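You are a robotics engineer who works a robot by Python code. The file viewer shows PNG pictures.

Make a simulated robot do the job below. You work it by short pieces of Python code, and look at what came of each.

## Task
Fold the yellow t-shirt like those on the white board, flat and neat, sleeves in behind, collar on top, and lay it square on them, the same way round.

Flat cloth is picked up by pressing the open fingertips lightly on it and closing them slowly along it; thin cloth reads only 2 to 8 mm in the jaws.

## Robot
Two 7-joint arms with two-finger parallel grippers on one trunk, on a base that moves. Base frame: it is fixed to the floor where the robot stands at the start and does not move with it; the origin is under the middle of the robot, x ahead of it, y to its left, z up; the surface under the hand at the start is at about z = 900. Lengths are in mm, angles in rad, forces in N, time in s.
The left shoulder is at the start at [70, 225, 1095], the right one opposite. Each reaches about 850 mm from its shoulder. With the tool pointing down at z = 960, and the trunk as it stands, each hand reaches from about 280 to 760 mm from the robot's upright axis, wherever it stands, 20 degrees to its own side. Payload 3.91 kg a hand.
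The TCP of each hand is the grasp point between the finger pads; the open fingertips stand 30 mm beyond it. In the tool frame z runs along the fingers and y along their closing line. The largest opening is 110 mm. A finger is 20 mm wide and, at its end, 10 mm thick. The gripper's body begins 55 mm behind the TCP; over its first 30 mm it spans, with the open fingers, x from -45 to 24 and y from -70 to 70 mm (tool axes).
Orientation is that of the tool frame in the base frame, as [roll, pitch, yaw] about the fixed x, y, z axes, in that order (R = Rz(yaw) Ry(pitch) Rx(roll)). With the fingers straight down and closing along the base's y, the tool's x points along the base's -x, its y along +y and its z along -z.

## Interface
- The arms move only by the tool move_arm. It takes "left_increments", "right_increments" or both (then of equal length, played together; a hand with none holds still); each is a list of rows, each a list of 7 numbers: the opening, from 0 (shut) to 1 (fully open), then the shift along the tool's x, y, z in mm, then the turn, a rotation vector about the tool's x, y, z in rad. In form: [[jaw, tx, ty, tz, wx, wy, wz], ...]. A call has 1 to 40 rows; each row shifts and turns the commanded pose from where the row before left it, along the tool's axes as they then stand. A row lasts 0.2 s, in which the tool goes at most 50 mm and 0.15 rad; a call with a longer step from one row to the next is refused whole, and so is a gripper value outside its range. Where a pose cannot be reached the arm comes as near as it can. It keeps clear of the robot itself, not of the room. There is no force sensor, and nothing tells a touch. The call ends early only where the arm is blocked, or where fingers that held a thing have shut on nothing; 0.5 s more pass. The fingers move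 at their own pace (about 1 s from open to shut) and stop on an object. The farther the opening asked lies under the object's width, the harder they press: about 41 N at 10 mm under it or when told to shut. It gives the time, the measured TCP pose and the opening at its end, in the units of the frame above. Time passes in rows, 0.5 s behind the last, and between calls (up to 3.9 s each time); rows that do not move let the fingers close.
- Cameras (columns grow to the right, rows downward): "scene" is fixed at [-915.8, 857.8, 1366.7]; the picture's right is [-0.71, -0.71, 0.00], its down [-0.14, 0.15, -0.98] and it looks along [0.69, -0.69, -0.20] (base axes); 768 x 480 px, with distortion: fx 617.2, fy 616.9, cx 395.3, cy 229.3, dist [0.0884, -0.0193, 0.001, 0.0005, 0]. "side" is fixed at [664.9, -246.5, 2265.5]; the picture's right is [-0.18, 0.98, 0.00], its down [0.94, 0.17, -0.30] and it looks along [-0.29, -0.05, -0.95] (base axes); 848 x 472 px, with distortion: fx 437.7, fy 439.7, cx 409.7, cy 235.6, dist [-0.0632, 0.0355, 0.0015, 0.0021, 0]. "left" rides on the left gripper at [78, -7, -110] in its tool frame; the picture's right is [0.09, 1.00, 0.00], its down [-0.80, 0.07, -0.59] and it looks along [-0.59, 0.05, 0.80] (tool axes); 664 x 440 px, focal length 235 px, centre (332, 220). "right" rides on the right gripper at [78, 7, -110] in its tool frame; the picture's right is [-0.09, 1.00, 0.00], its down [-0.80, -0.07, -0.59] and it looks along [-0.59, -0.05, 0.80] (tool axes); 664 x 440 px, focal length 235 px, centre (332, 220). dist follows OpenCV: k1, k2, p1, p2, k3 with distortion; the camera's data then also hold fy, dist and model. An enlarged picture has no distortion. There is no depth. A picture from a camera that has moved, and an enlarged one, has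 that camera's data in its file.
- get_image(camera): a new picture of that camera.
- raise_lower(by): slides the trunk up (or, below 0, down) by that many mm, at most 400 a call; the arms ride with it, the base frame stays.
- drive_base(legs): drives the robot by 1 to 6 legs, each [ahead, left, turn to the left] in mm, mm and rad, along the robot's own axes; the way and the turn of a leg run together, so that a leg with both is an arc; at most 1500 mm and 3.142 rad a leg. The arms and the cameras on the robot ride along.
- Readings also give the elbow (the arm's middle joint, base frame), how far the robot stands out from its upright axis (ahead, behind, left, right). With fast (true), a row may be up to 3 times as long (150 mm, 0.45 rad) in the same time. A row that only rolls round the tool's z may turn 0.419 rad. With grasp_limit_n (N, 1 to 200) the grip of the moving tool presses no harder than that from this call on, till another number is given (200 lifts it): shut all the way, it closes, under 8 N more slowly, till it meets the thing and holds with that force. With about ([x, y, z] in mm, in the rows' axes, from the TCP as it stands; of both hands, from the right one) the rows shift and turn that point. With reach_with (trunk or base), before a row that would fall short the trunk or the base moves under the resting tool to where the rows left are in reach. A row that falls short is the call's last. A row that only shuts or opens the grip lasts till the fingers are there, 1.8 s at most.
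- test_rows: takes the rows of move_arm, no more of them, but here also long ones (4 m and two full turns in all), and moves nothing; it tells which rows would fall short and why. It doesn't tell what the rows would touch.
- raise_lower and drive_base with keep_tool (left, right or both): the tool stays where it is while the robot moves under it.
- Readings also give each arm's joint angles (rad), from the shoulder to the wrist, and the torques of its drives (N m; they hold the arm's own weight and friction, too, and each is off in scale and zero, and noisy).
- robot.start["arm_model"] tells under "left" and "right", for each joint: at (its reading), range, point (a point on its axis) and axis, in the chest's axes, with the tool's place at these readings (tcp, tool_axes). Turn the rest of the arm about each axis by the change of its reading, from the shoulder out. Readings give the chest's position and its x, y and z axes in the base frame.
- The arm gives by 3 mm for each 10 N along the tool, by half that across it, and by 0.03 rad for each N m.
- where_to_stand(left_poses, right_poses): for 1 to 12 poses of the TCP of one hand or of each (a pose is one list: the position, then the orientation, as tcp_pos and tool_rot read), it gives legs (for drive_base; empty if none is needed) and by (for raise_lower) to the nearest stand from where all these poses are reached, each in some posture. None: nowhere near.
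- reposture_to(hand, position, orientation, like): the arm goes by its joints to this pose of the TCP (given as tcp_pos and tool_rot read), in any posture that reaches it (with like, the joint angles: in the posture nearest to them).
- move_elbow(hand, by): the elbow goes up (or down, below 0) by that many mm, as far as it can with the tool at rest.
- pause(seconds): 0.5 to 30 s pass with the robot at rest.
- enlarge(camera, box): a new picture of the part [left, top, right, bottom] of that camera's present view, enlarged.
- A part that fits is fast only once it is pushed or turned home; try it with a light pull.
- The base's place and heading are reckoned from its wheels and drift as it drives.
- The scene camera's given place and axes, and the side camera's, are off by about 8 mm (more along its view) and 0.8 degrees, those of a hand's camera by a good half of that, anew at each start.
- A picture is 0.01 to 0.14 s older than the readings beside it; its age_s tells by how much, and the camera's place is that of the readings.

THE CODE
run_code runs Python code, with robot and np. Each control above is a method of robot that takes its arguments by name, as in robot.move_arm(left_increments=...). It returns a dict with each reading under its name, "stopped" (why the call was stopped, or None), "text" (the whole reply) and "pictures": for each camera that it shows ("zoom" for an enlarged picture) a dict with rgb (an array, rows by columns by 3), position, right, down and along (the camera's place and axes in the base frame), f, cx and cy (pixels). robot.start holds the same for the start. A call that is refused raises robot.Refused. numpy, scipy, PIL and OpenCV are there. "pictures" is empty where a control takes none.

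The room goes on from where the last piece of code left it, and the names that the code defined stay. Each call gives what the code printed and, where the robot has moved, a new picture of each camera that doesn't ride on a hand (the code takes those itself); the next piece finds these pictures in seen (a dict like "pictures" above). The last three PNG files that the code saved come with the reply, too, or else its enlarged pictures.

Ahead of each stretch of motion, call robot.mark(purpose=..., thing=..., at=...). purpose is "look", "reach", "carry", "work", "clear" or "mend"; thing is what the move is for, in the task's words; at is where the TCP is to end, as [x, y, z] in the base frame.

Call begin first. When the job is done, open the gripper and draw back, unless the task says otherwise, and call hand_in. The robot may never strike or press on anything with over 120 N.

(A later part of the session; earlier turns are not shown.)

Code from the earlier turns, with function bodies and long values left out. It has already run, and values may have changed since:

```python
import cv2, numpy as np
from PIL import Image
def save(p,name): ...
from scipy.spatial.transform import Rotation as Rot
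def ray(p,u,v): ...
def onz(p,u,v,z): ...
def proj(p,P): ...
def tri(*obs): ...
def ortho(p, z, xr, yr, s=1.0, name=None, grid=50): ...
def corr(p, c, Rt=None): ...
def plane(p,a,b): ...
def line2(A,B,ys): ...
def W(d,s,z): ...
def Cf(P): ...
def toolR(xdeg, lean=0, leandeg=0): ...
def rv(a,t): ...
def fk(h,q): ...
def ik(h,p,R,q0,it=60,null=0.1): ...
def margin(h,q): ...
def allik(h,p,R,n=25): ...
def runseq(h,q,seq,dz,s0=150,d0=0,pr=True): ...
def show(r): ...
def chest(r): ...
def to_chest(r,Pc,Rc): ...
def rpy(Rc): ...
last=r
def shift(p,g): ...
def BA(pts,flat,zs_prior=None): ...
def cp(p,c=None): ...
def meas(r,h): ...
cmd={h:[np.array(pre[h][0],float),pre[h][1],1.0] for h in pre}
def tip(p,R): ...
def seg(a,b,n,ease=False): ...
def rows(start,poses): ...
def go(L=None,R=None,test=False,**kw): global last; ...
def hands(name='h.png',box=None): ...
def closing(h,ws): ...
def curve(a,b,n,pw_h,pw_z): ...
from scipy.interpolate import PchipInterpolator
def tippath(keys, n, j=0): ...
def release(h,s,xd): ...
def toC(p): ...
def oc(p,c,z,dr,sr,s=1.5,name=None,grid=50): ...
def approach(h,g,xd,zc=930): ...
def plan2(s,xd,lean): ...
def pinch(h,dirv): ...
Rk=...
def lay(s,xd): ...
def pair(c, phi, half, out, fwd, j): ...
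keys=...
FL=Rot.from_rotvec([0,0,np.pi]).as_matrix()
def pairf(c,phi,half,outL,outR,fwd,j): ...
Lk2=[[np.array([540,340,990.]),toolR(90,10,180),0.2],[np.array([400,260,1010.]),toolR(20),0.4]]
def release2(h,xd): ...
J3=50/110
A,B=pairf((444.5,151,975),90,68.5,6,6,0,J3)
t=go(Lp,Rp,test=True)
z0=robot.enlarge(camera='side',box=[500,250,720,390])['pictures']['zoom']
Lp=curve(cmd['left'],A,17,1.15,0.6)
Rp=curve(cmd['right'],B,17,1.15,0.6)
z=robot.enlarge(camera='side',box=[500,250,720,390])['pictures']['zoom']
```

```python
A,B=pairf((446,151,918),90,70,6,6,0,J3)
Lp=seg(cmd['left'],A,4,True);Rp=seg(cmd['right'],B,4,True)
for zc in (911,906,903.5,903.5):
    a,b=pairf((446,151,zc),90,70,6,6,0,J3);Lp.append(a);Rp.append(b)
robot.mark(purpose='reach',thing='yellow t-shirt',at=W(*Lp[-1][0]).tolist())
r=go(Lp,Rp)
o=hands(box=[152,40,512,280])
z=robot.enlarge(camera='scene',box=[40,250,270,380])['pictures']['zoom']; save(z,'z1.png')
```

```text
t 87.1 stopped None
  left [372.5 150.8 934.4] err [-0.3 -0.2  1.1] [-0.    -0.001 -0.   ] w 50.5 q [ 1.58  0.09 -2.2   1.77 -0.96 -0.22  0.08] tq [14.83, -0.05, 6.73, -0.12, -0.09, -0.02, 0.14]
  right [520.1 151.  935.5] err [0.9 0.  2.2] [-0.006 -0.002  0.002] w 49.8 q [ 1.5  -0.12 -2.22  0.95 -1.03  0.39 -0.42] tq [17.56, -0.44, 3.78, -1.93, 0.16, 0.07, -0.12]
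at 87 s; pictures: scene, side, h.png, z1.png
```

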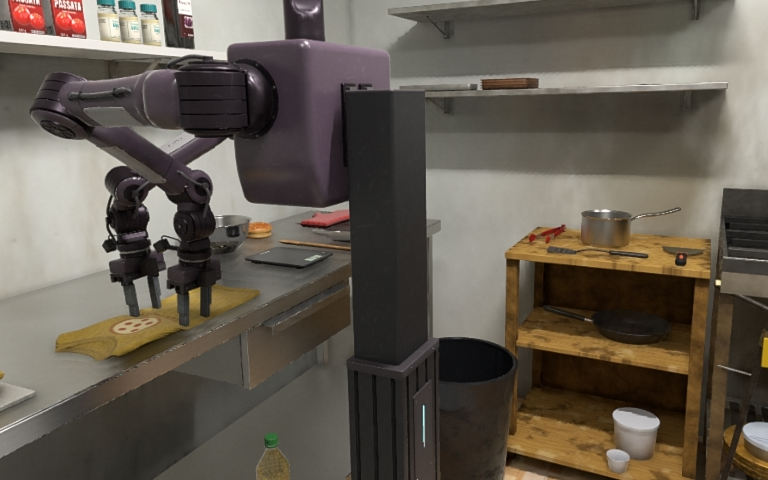

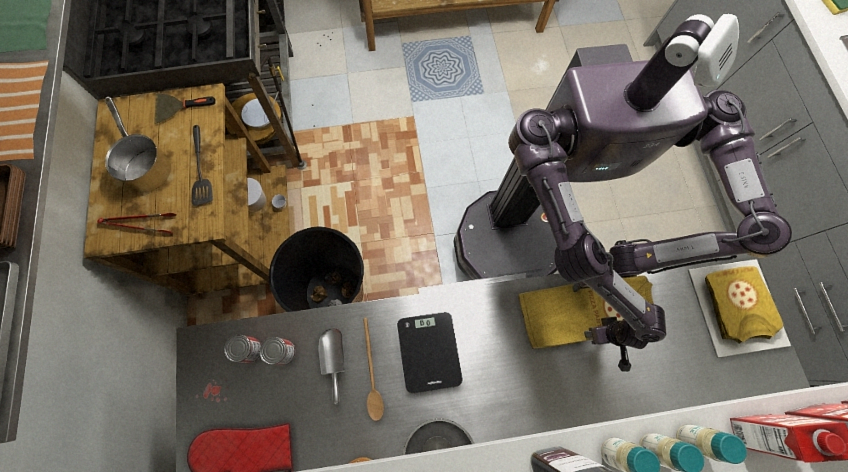

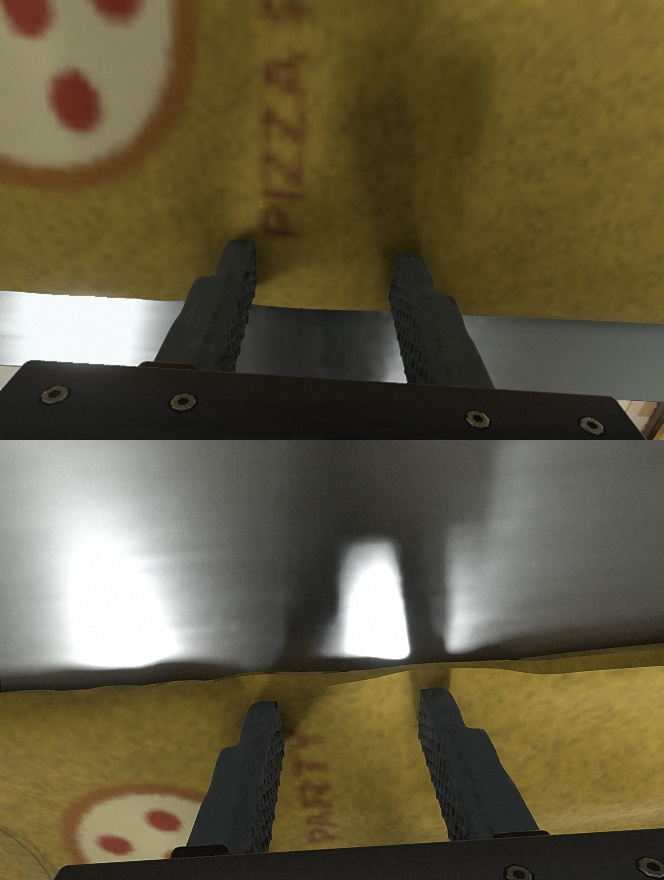

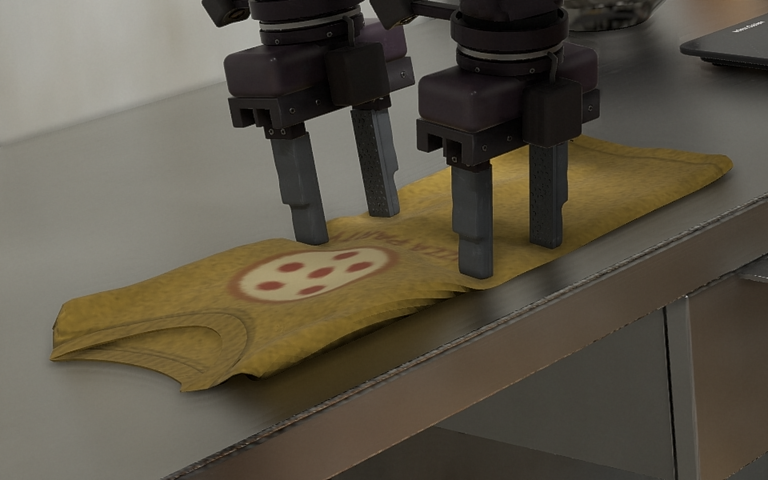

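```python
ws=[50,45,40,35,30,25,20,15,0,0]
def pz(h,dz): return [[cmd[h][0]-np.array([0,0,dz*min(1,0.7+0.04*i)]),cmd[h][1],w/110] for i,w in enumerate(ws)]
robot.mark(purpose='work',thing='yellow t-shirt',at=W(*cmd['left'][0]).tolist())
r=go(pz('left',1.8),pz('right',0.7))
o=hands(box=[152,40,512,280])
z=robot.enlarge(camera='scene',box=[40,250,270,380])['pictures']['zoom']; save(z,'z1.png')
```

```text
t 95.7 stopped None
  left [373.2 150.9 933.8] err [ 0.3 -0.1  2.3] [-0.004 -0.003  0.003] w 7.2 q [ 1.58  0.09 -2.2   1.77 -0.95 -0.22  0.08] tq [13.93, 0.17, 6.22, 0.29, 0.05, 0.2, 0.1]
  right [520.1 151.  935.5] err [0.9 0.  2.9] [-0.004  0.     0.004] w 6.7 q [ 1.5  -0.12 -2.22  0.94 -1.03  0.39 -0.42] tq [16.58, 0.65, 3.23, -2.04, 0.18, -0.19, -0.14]
at 96 s; pictures: scene, side, h.png, z1.png
```

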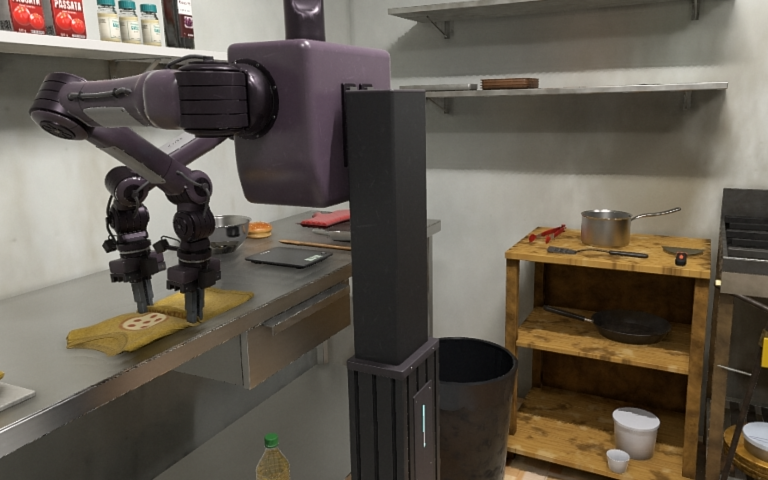

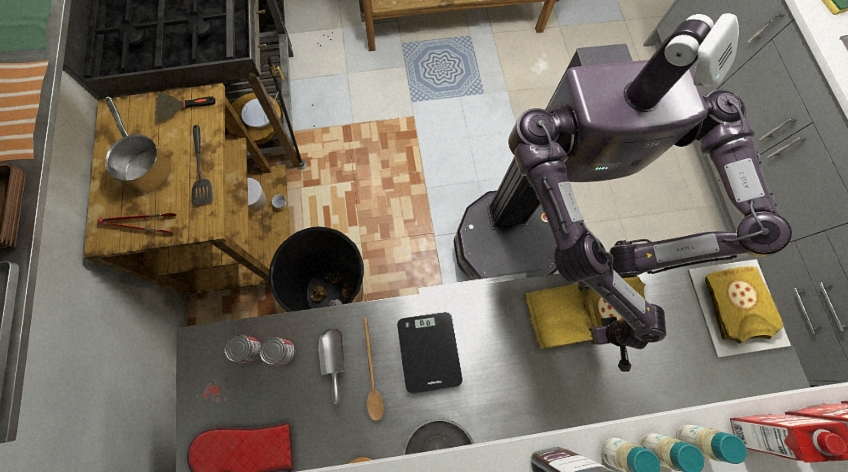

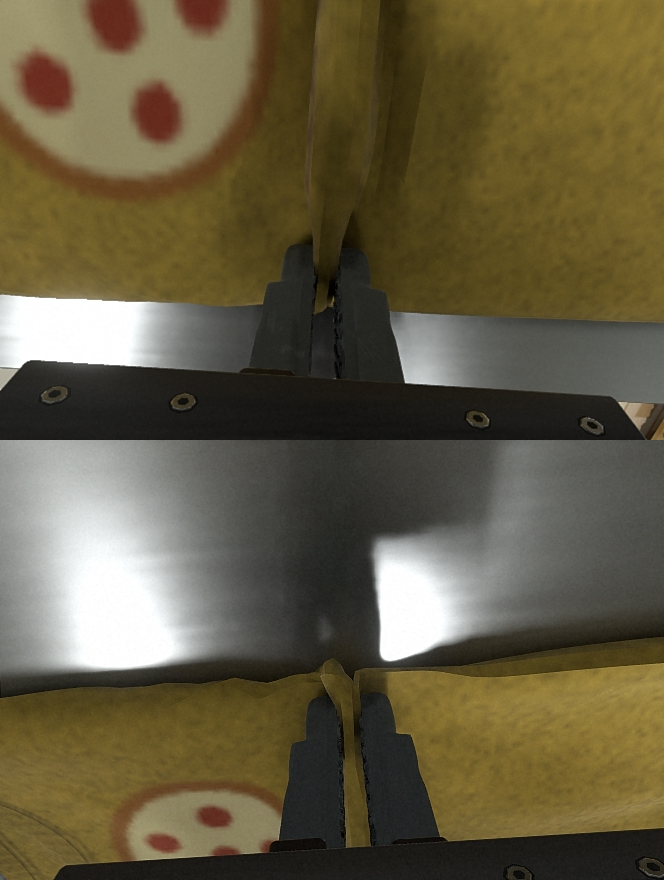

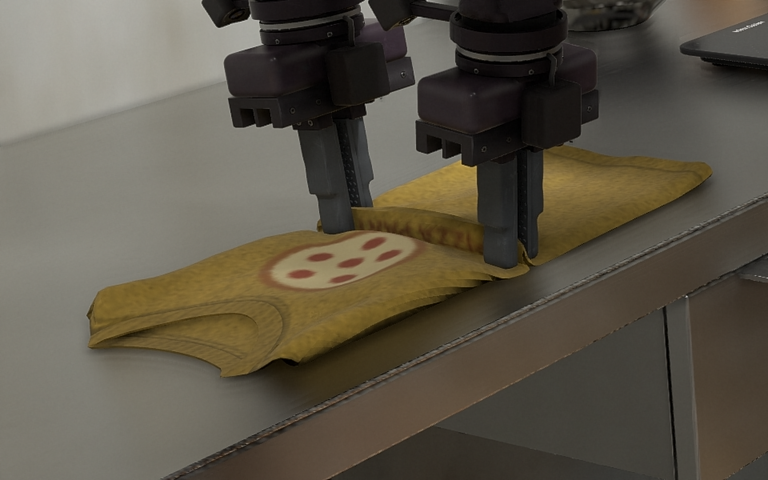

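```python
def pairpath(keys,n,half=70,out=6,j=0,ease=True):
    K=np.array(keys,float)  # d,s,z,phi,fwd
    u=np.r_[0,np.cumsum(np.linalg.norm(np.diff(K[:,:3],axis=0),axis=1)+2.5*np.abs(np.diff(K[:,3]))+1e-3)];u/=u[-1]
    F=PchipInterpolator(u,K);Lp=[];Rp=[]
    for i in range(1,n+1):
        f=i/n
        if ease: f=0.5*f+0.5*(0.5-0.5*np.cos(np.pi*f))
        k=F(f);a,b=pairf(k[:3],k[3],half,out,out,k[4],j);Lp.append(a);Rp.append(b)
    return Lp,Rp
Lp,Rp=pairpath([(446,151,902,90,0),(446,151,1130,90,0)],15)
t=go(Lp,Rp,test=True)
if 'every row' in t['text']:
    robot.mark(purpose='work',thing='yellow t-shirt',at=W(*Lp[-1][0]).tolist())
    r=go(Lp,Rp)
    o=hands()
    z=robot.enlarge(camera='scene',box=[60,170,280,350])['pictures']['zoom']; save(z,'z1.png')
    z=robot.enlarge(camera='side',box=[540,250,720,390])['pictures']['zoom']; save(z,'z2.png')
```

```text
every row is in reach
t 99.1 stopped None
  left [ 373.2  151.5 1160.6] err [0.3 0.5 0.8] [0.    0.004 0.004] w 7.2 q [ 2.09  0.25 -1.87  2.06 -1.21  0.26  0.24] tq [13.75, 1.74, 7.33, -3.25, -0.14, 0.13, 0.05]
  right [ 519.9  151.6 1161. ] err [0.7 0.6 1.2] [-0.004  0.001  0.004] w 6.5 q [ 2.01 -0.   -2.1   1.26 -1.23  0.67 -0.34] tq [19.66, 3.18, 5.03, -4.37, 0.01, -0.05, -0.09]
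at 100 s; pictures: scene, side, h.png, z1.png, z2.png
```

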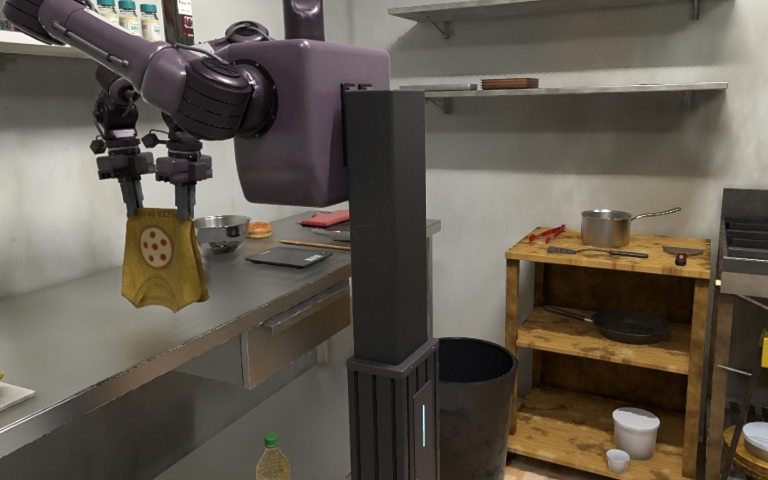

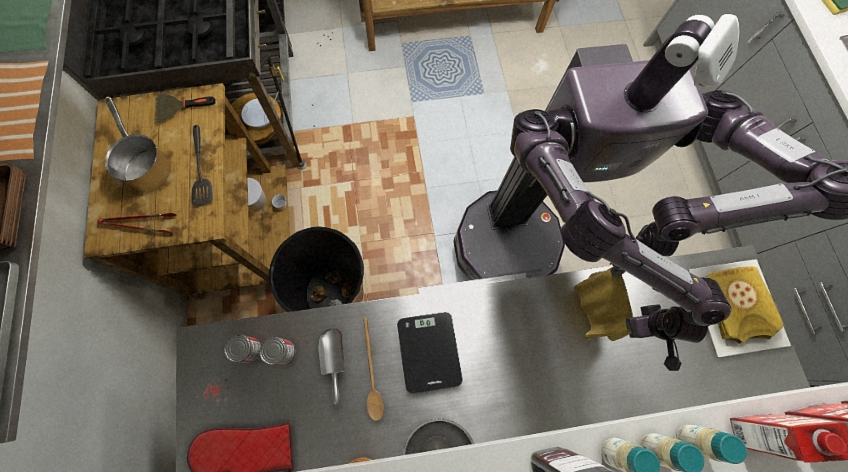

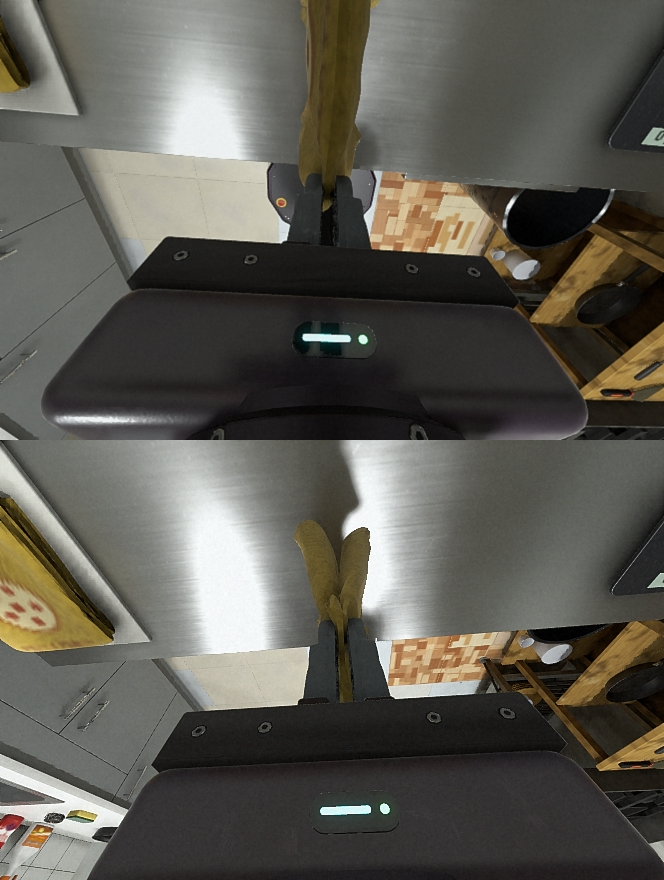

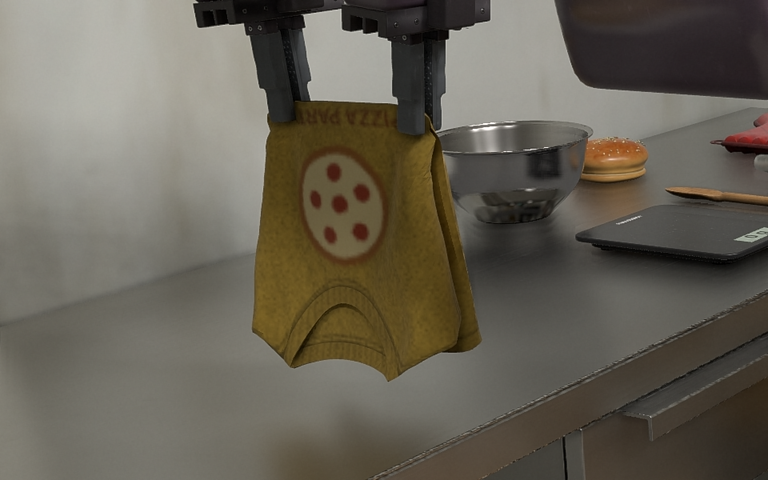

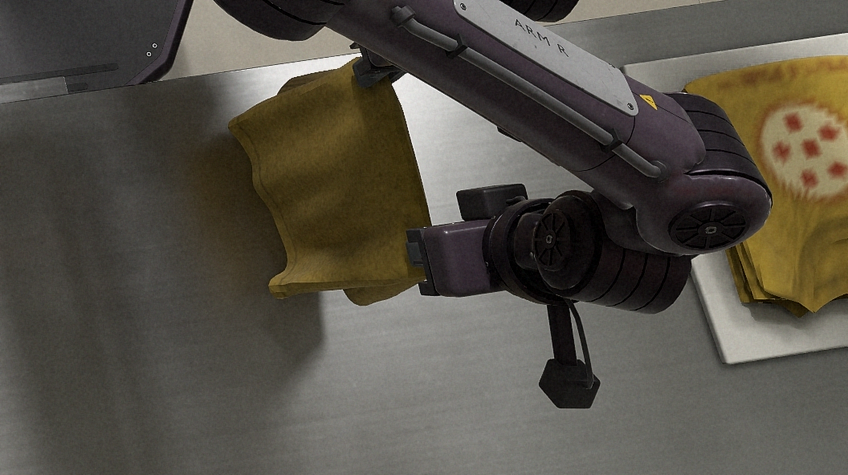

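```python
def ortho_v(p,s0,dr,zr_,sc=2):
    p=toC(p);ds=np.arange(dr[1],dr[0],-1/sc);zs_=np.arange(zr_[1],zr_[0],-1/sc);Z,D=np.meshgrid(zs_,ds,indexing='ij')
    uv=proj(p,np.stack([D.ravel(),np.full(D.size,s0),Z.ravel()],1)).astype(np.float32)
    im=cv2.remap(np.asarray(p['rgb']).astype(np.uint8),uv[:,0].reshape(D.shape),uv[:,1].reshape(D.shape),cv2.INTER_CUBIC);o=im.copy()
    for d in range(int(np.ceil(dr[0]/50))*50,dr[1],50):
        c=int((dr[1]-d)*sc);cv2.line(o,(c,0),(c,o.shape[0]),(0,255,255),1);cv2.putText(im,str(d),(c+2,12),0,0.4,(0,255,255),1)
    for z in range(int(np.ceil(zr_[0]/50))*50,zr_[1],50):
        c=int((zr_[1]-z)*sc);cv2.line(o,(0,c),(o.shape[1],c),(0,255,255),1);cv2.putText(im,str(z),(2,c-2),0,0.4,(0,255,255),1)
    return cv2.addWeighted(im,0.8,o,0.2,0)
zc=robot.enlarge(camera='scene',box=[100,195,230,325])['pictures']['zoom']
zs_=robot.enlarge(camera='side',box=[560,255,660,355])['pictures']['zoom']
Image.fromarray(np.hstack([ortho_v(cp(zc,'scene'),168,(290,600),(890,1190)),ortho_v(cp(zs_,'side'),135,(290,600),(890,1190))])).save('o1.png')
o=hands('h.png',box=[240,0,440,200])
```

```text
at 101 s; pictures: o1.png, h.png
```

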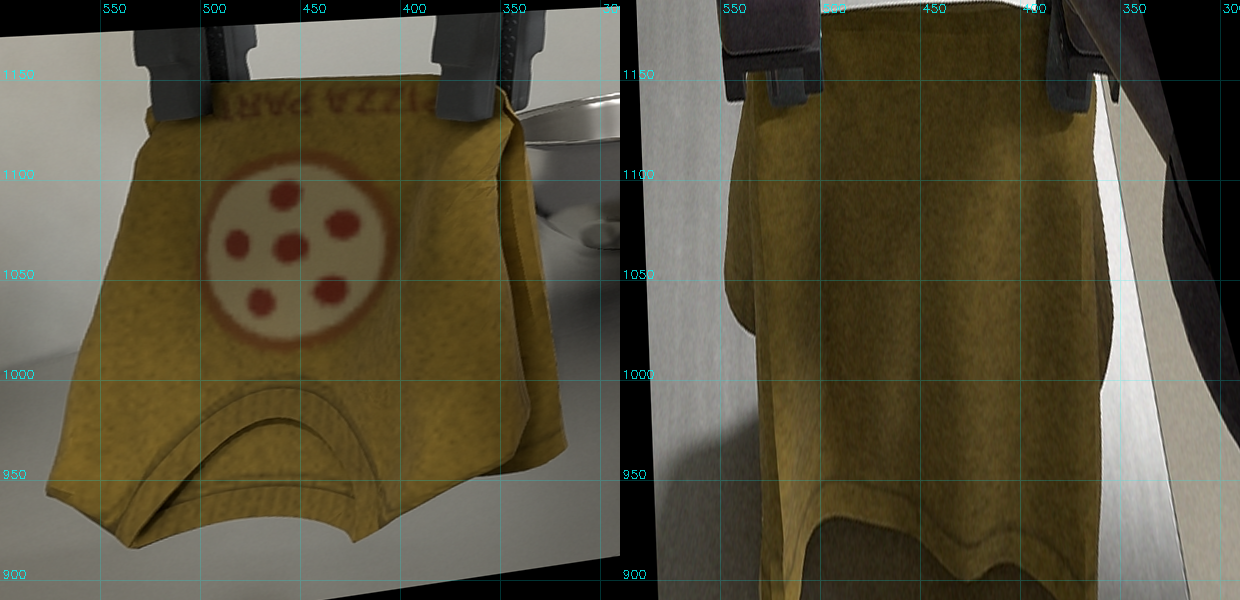

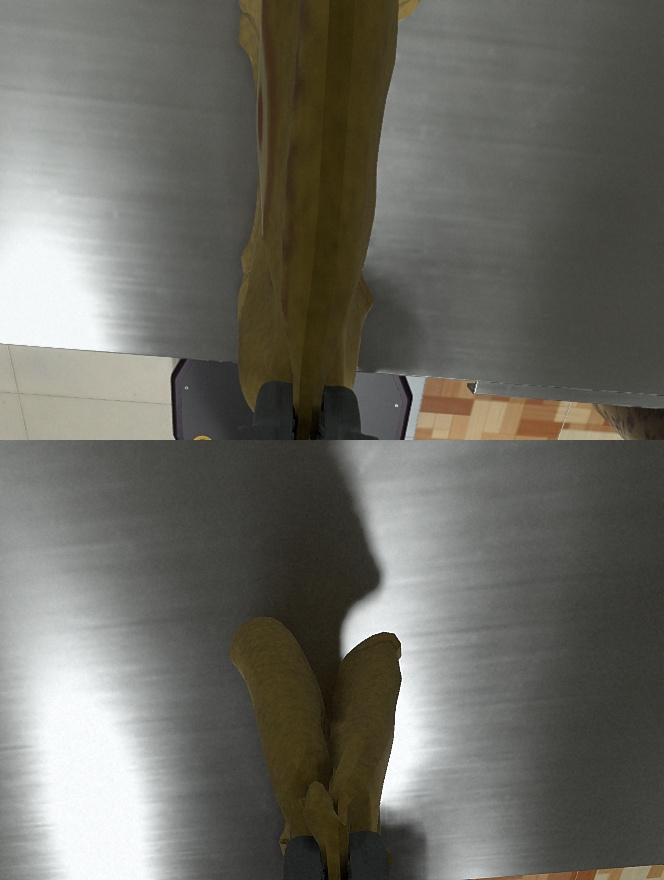

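```python
def from_ov(p,s0,d,z): 
    p=toC(p);u,v=proj(p,[d,s0,z])[0];return (p,u,v)
Pc=cp(zc,'scene');Ps=cp(zs_,'side');Ph=toC(cp(o['right'],'right'));Pl=toC(cp(o['left'],'left'))
print('far shoulder',tri(from_ov(Pc,168,577,945),(Ph,248,180)))
print('far shoulder b',tri(from_ov(Pc,168,577,945),from_ov(Ps,135,538,1025)))
print('near shoulder',tri(from_ov(Pc,168,341,963),from_ov(Ps,135,359,1003)))
zz=toC(cp(z,'side'))
print('hem near',tri(from_ov(Pc,168,316,966),(zz,229,125)))
print('hem far',tri((Ph,390,195),(zz,272,296)))
```

```text
far shoulder (array([547.35469602, 187.71190976, 955.08725164]), [3.1, 3.1])
far shoulder b (array([544.86454165, 179.39651548, 950.1325722 ]), [11.7, 11.7])
near shoulder (array([352.44831006, 155.90409489, 957.82274002]), [0.5, 0.5])
hem near (array([374.16753414, 106.77042537, 939.87680408]), [1.1, 1.1])
hem far (array([527.38879455, 108.51424903, 933.3704045 ]), [0.9, 0.9])
at 101 s; pictures: none, as the robot has not moved
```

```python
A,B=pairf((446,151,1175),90,68,15,15,0,0)
Lp=seg(cmd['left'],A,7,True);Rp=seg(cmd['right'],B,7,True)
t=go(Lp,Rp,test=True)
if 'every row' in t['text']:
    robot.mark(purpose='carry',thing='yellow t-shirt',at=W(*Lp[-1][0]).tolist())
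    r=go(Lp,Rp)
    zc=robot.enlarge(camera='scene',box=[100,175,230,305])['pictures']['zoom']
    zs_=robot.enlarge(camera='side',box=[565,255,675,355])['pictures']['zoom']; save(zs_,'z2.png')
    Image.fromarray(np.hstack([ortho_v(cp(zc,'scene'),168,(290,600),(935,1235)),ortho_v(cp(zs_,'side'),135,(290,600),(935,1235))])).save('o1.png')
    o=hands('h.png',box=[240,0,440,200])
```

```text
every row is in reach
t 102.6 stopped None
  left [ 370.7  151.6 1204.6] err [0.4 0.6 0.6] [-0.003 -0.    -0.002] w 7.2 q [ 2.25  0.25 -1.84  2.17 -1.21  0.25  0.35] tq [12.04, 3.22, 6.44, -3.85, -0.15, -0.16, 0.04]
  right [ 522.8  151.4 1205.1] err [1.1 0.4 1.1] [-0.003 -0.005 -0.   ] w 6.5 q [ 2.1  -0.16 -2.29  1.06 -1.28  1.07 -0.5 ] tq [19.3, 3.92, 3.23, -5.72, -0.21, 0.07, -0.11]
at 103 s; pictures: scene, side, z2.png, o1.png, h.png
```

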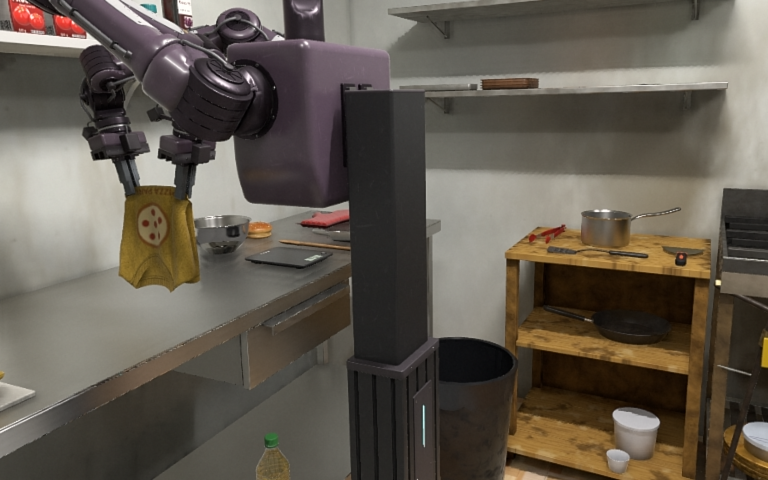

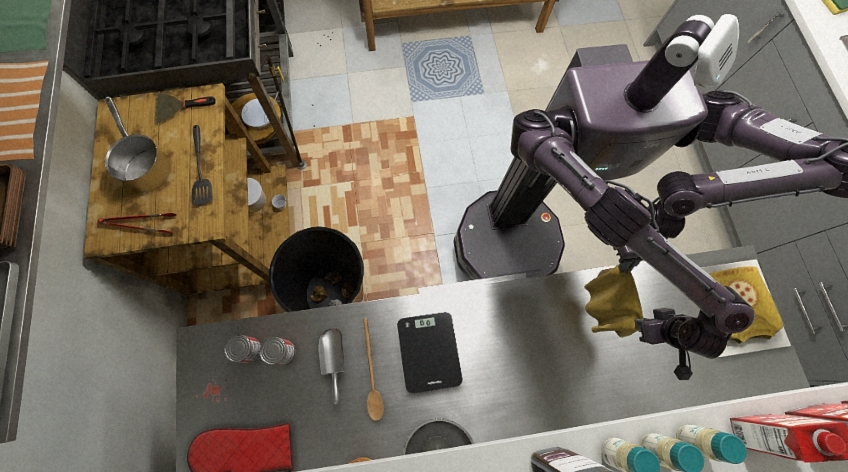

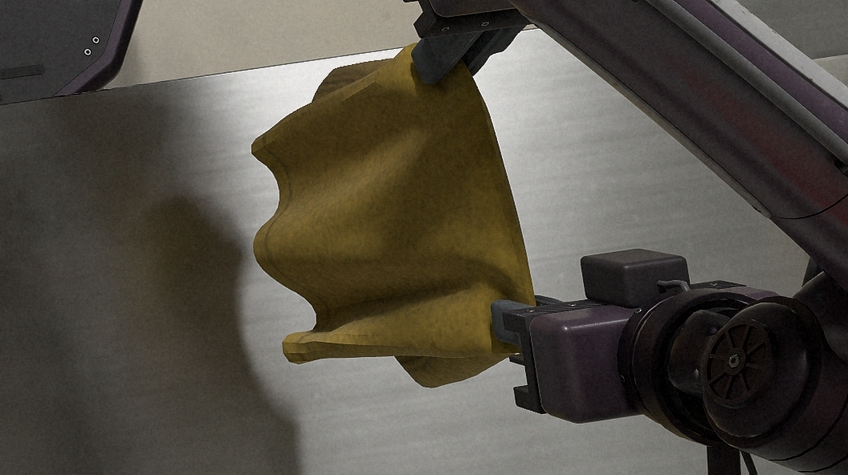

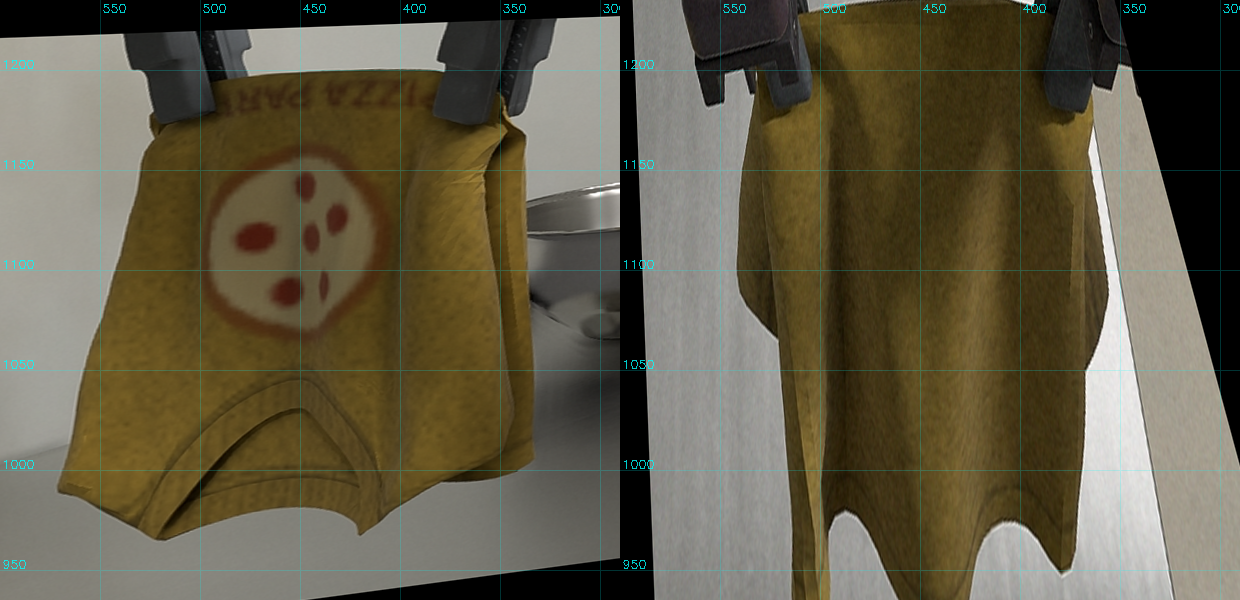

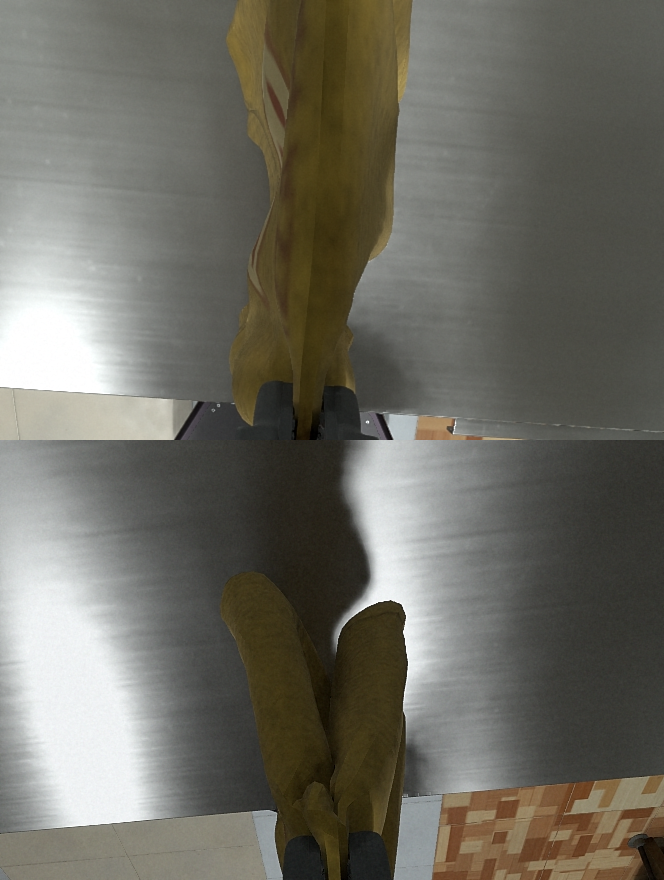

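```python
Lp=[];Rp=[];n=18
for i in range(1,n+1):
    f=i/n;f=0.5*f+0.5*(0.5-0.5*np.cos(np.pi*f));g=min(1,f*2.2)
    a,b=pairf((446+54*f,151,1175+3*f),90*(1-f),68+2*g,15-9.5*g,15-9.5*g,12*f,0);Lp.append(a);Rp.append(b)
t=go(Lp,Rp,test=True)
if 'every row' in t['text']:
    robot.mark(purpose='carry',thing='yellow t-shirt',at=W(500,693,1207).tolist())
    r=go(Lp,Rp)
    zc=robot.enlarge(camera='scene',box=[70,175,230,305])['pictures']['zoom']; save(zc,'z1.png')
    if r['stopped'] is None:
        r=robot.drive_base(legs=[[0,472,0]]);show(r);last=r
        zs_=robot.enlarge(camera='side',box=[660,230,848,380])['pictures']['zoom']; save(zs_,'z2.png')
        o=hands('h.png')
```

```text
every row is in reach
t 107.6 stopped None
  left [ 494.4  223.8 1207.1] err [ 0.6 -0.1 -0.1] [0.002 0.003 0.002] w 6.8 q [ 2.34  0.42 -2.22  1.92 -0.94  0.36 -1.68] tq [16.05, 0.73, 7.2, -5.03, -0.01, 0.0, 0.12]
  right [ 494.8   77.6 1207.3] err [ 1.  -0.6  0.1] [ 0.004 -0.001 -0.003] w 6.5 q [ 2.07  0.5  -1.87  1.85 -1.25  0.22  1.35] tq [16.74, 1.28, 7.26, -2.85, 0.07, -0.25, -0.13]
t 111.1 stopped None
left dsz [ 499.7  686.2 1207.5] w 6.8 q [ 2.34  0.42 -2.22  1.92 -0.94  0.36 -1.68] tq [16.05, 1.48, 6.62, -4.72, 0.02, -0.11, 0.06]
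right dsz [ 499.6  540.6 1207.7] w 6.5 q [ 2.07  0.5  -1.87  1.84 -1.25  0.22  1.35] tq [15.94, 0.46, 7.24, -3.01, 0.24, -0.25, -0.1]
base [-192.5, 581.1, 0.315] chest [-185.9, 582.7, 1374.4]
at 111 s; pictures: scene, side, z1.png, z2.png, h.png
```

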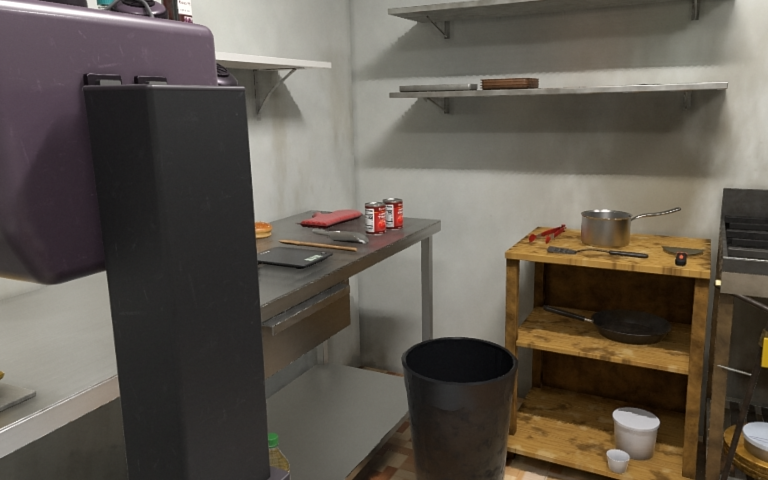

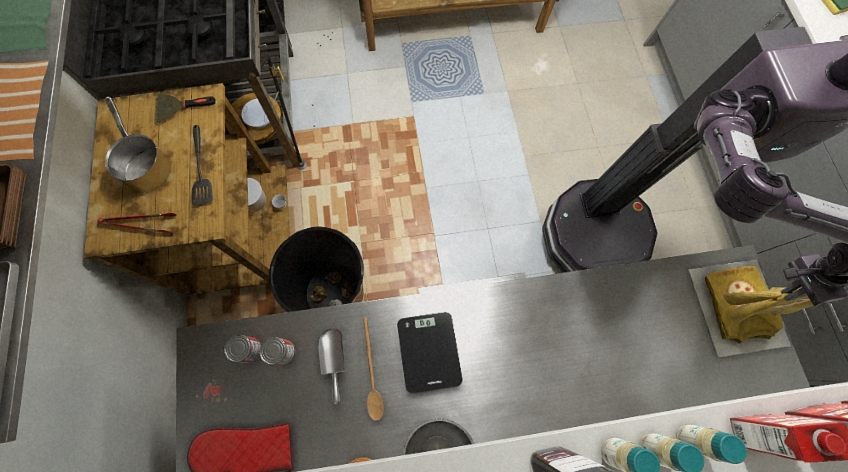

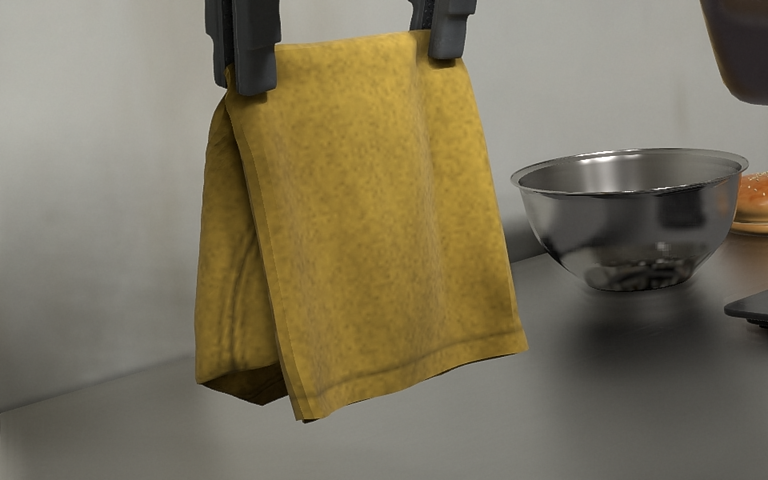

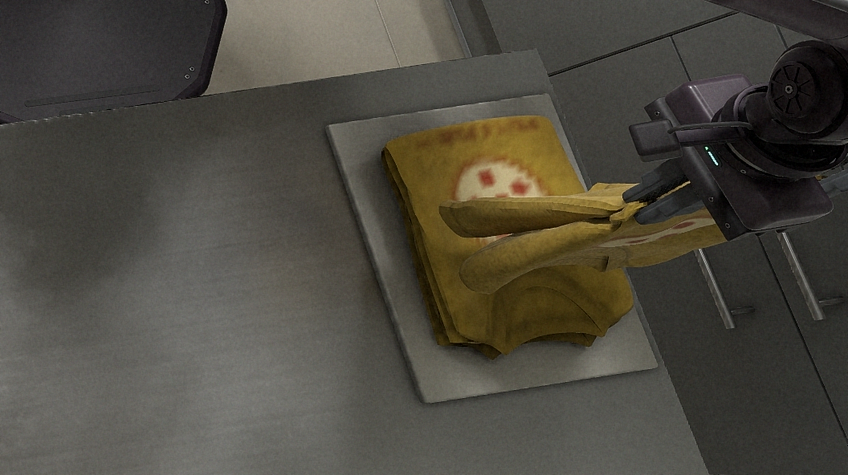

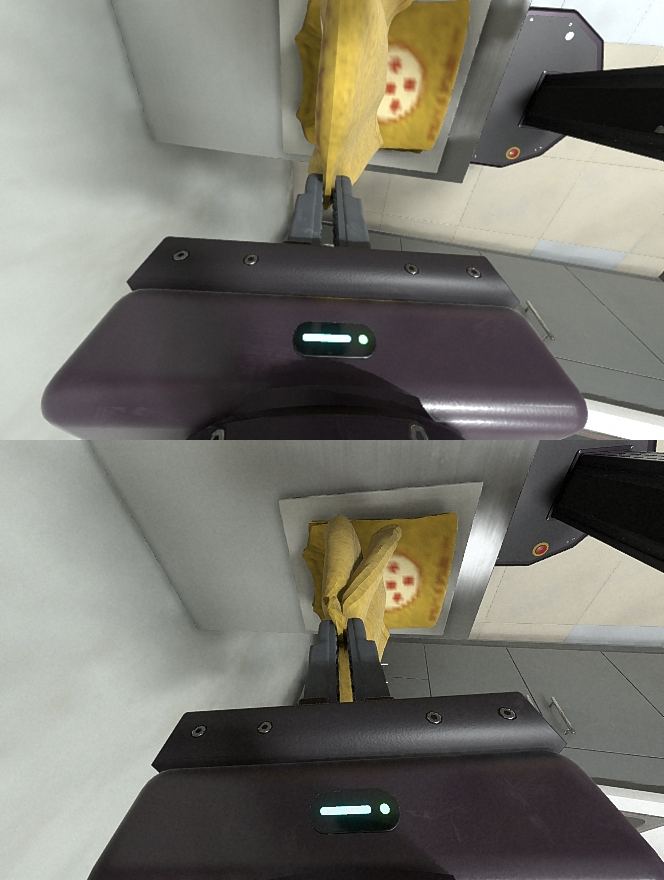

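```python
hl=robot.enlarge(camera='left',box=[260,0,500,190])['pictures']['zoom'];hr=robot.enlarge(camera='right',box=[260,30,500,210])['pictures']['zoom']
Image.fromarray(np.hstack([oc(hl,'left',945,(350,660),(490,760),2),oc(hr,'right',945,(350,660),(490,760),2)])).save('o1.png')
Image.fromarray(np.hstack([oc(hl,'left',909,(350,660),(490,760),2),oc(hr,'right',909,(350,660),(490,760),2)])).save('o2.png')
for h in ('left','right'):
    p,Q=meas(last,h);print(h,p+30*Q[:,2],Rot.from_matrix(Q@cmd[h][1].T).as_rotvec())
```

```text
left [ 505.81594605  683.42411856 1178.26556678] [ 0.00294491  0.00271615 -0.0008206 ]
right [ 505.78795316  543.45906956 1178.49163844] [ 0.00209743  0.0008189  -0.00652255]
at 111 s; pictures: o1.png, o2.png
```

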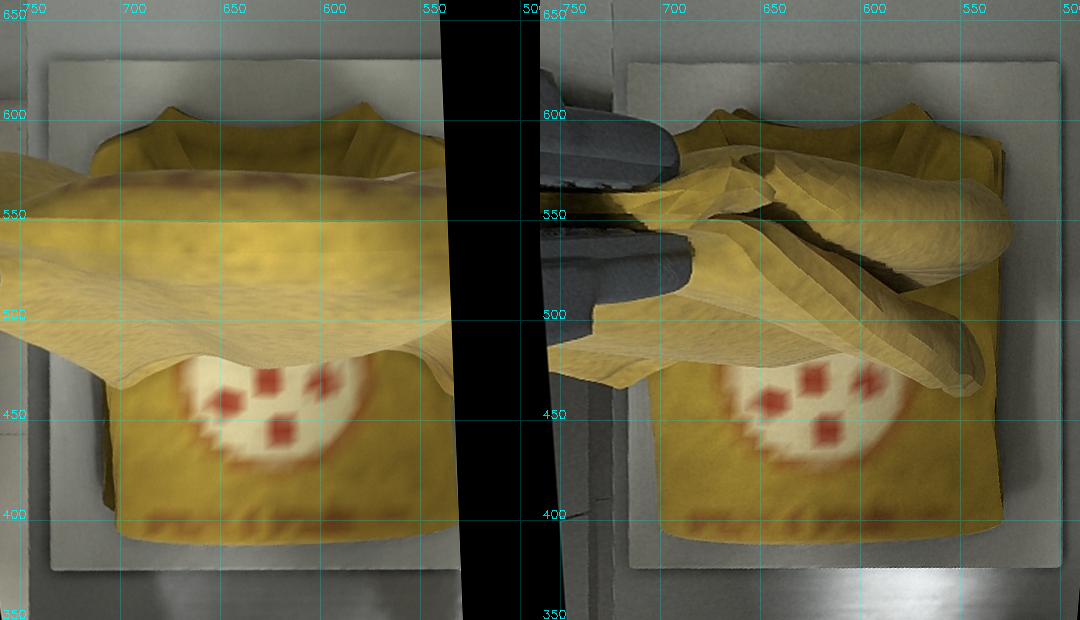

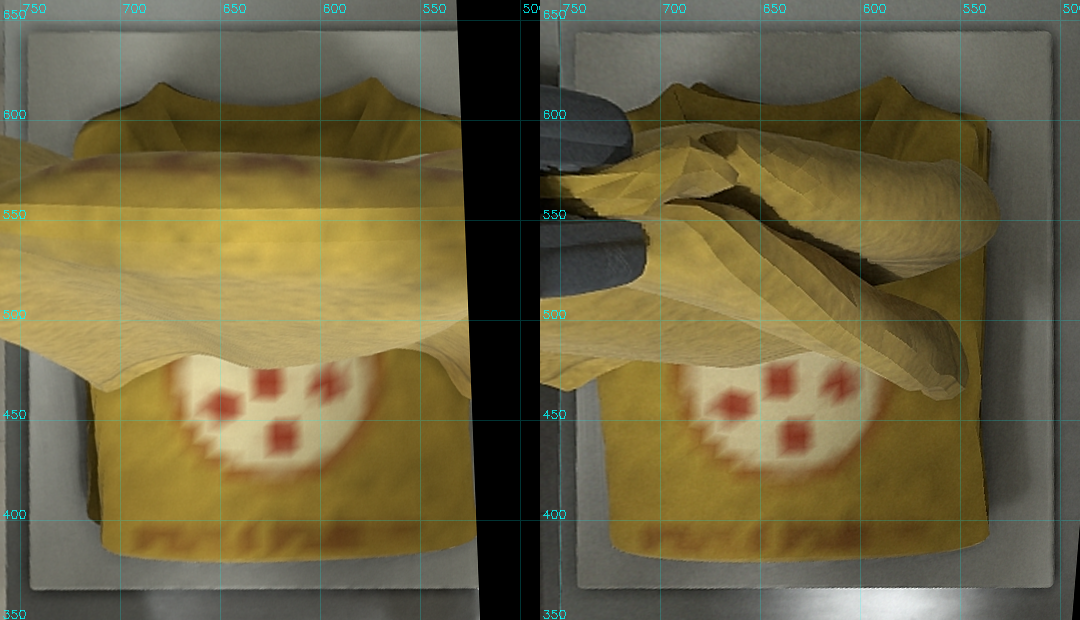

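```python
for h in ('left','right'):
    p,Q=meas(last,h);cmd[h]=[p,Q,0]
Lp,Rp=pairpath([(506,613.5,1178,0,12),(590,619,1178,0.8,19),(643,623,1166,1.3,24),(657,624.5,1138,1.5,25)],12,out=5.5)
L2,R2=pairpath([(657,624.5,1138,1.5,25),(635,624,1124,1.5,26),(590,623,1103,1.5,28),(520,621,1056,1.5,35),(450,619.5,997,1.5,43),(409,618.5,961,1.5,48)],22,out=5.5)
t=go(Lp+L2,Rp+R2,test=True)
if 'every row' in t['text']:
    robot.mark(purpose='carry',thing='yellow t-shirt',at=W(*Lp[-1][0]).tolist())
    r=go(Lp,Rp)
    zs_=robot.enlarge(camera='side',box=[670,245,848,395])['pictures']['zoom']; save(zs_,'z2.png')
    o=hands('h.png',box=[200,0,520,210])
```

```text
every row is in reach
t 114.4 stopped None
  left [ 641.8  698.3 1165.4] err [-0.7  1.3  0.3] [-0.004  0.002  0.001] w 6.8 q [ 2.07  0.33 -2.23  1.5  -0.86  0.13 -1.92] tq [19.95, 1.12, 7.43, -4.74, 0.36, -0.23, 0.07]
  right [ 646.   553.2 1165.3] err [-0.3  1.9  0.2] [-0.001 -0.001 -0.002] w 6.3 q [ 1.92  0.31 -2.01  1.39 -1.    0.05  1.07] tq [20.52, 1.43, 7.08, -3.35, 0.61, -0.45, -0.14]
at 115 s; pictures: scene, side, z2.png, h.png
```

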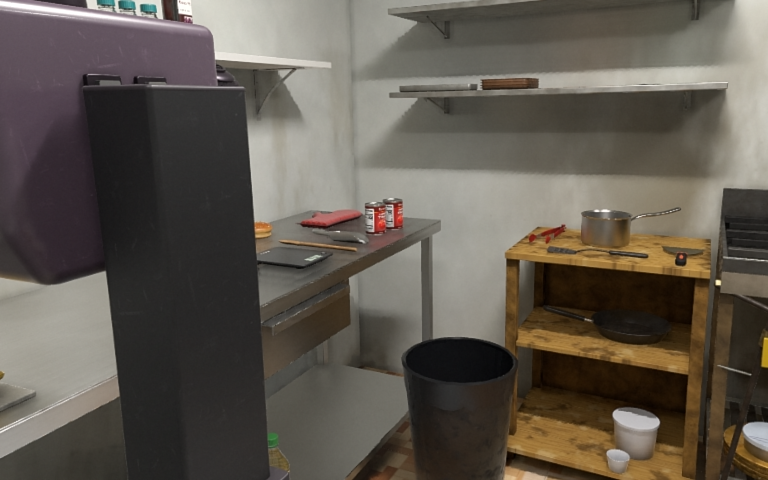

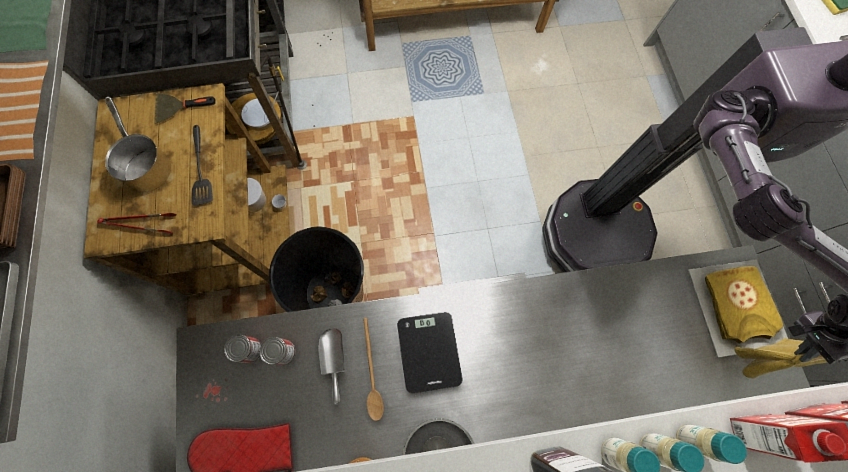

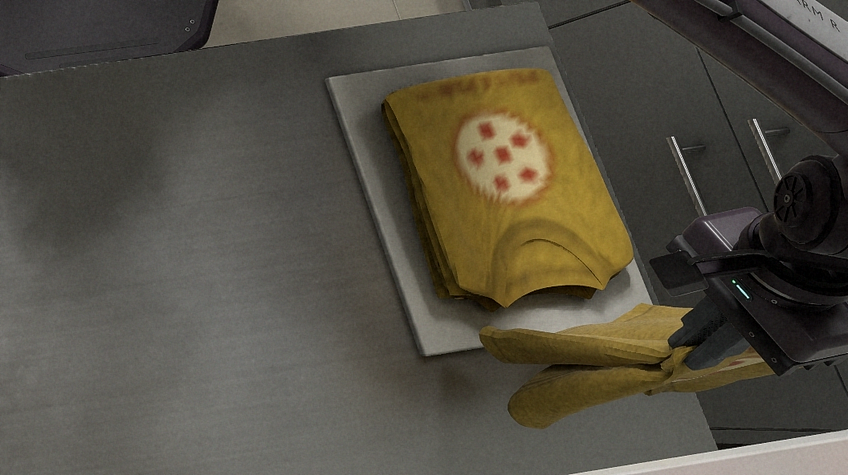

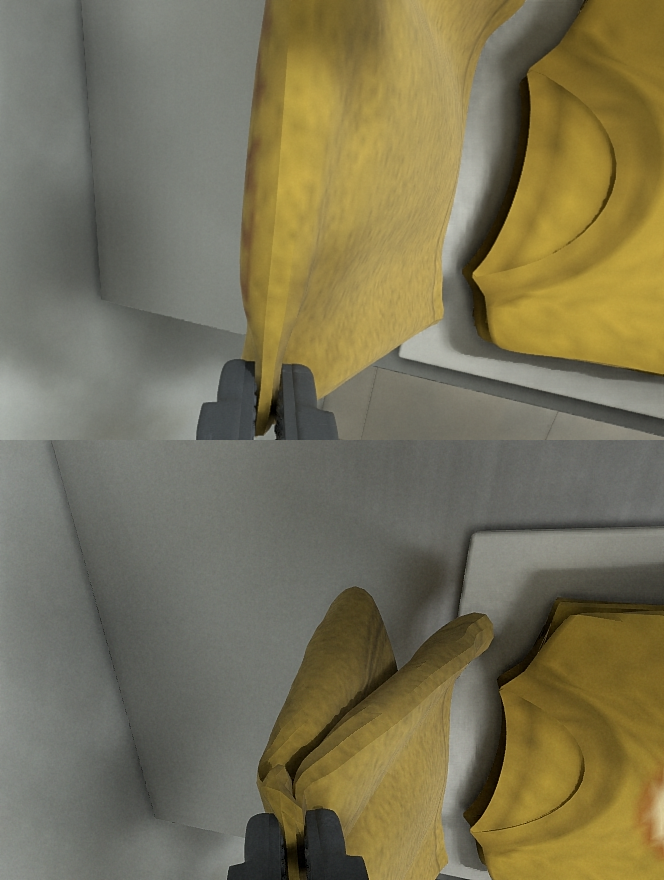

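```python
L2,R2=pairpath([(657,624.5,1138,1.5,25),(640,624,1120,1.5,26),(595,623,1099,1.5,28),(520,621,1053,1.5,35),(450,619.5,996,1.5,43),(411,618.5,962,1.5,48)],24,out=5.5)
t=go(L2,R2,test=True)
if 'every row' in t['text']:
    robot.mark(purpose='carry',thing='yellow t-shirt',at=W(*L2[-1][0]).tolist())
    r=go(L2,R2)
    zs_=robot.enlarge(camera='side',box=[680,245,810,365])['pictures']['zoom']; save(zs_,'z2.png')
    oc(zs_,'side',965,(350,660),(470,770),2.4,'o1.png')
    o=hands('h.png')
```

```text
every row is in reach
t 121.8 stopped None
  left [387.  692.8 981.9] err [ 0.   2.  -0.1] [-0.002 -0.008 -0.003] w 6.7 q [ 1.45  0.36 -2.28  2.15 -0.99 -1.34 -1.45] tq [11.56, 0.23, 5.57, 2.6, -0.19, -0.22, 0.09]
  right [390.9 546.5 982.6] err [0.1 1.5 0.6] [-0.001 -0.002  0.002] w 6.5 q [ 1.52  0.31 -2.34  2.14 -0.78 -1.28  1.52] tq [12.82, 0.23, 3.84, 2.81, 0.12, -0.36, -0.14]
at 122 s; pictures: scene, side, z2.png, o1.png, h.png
```

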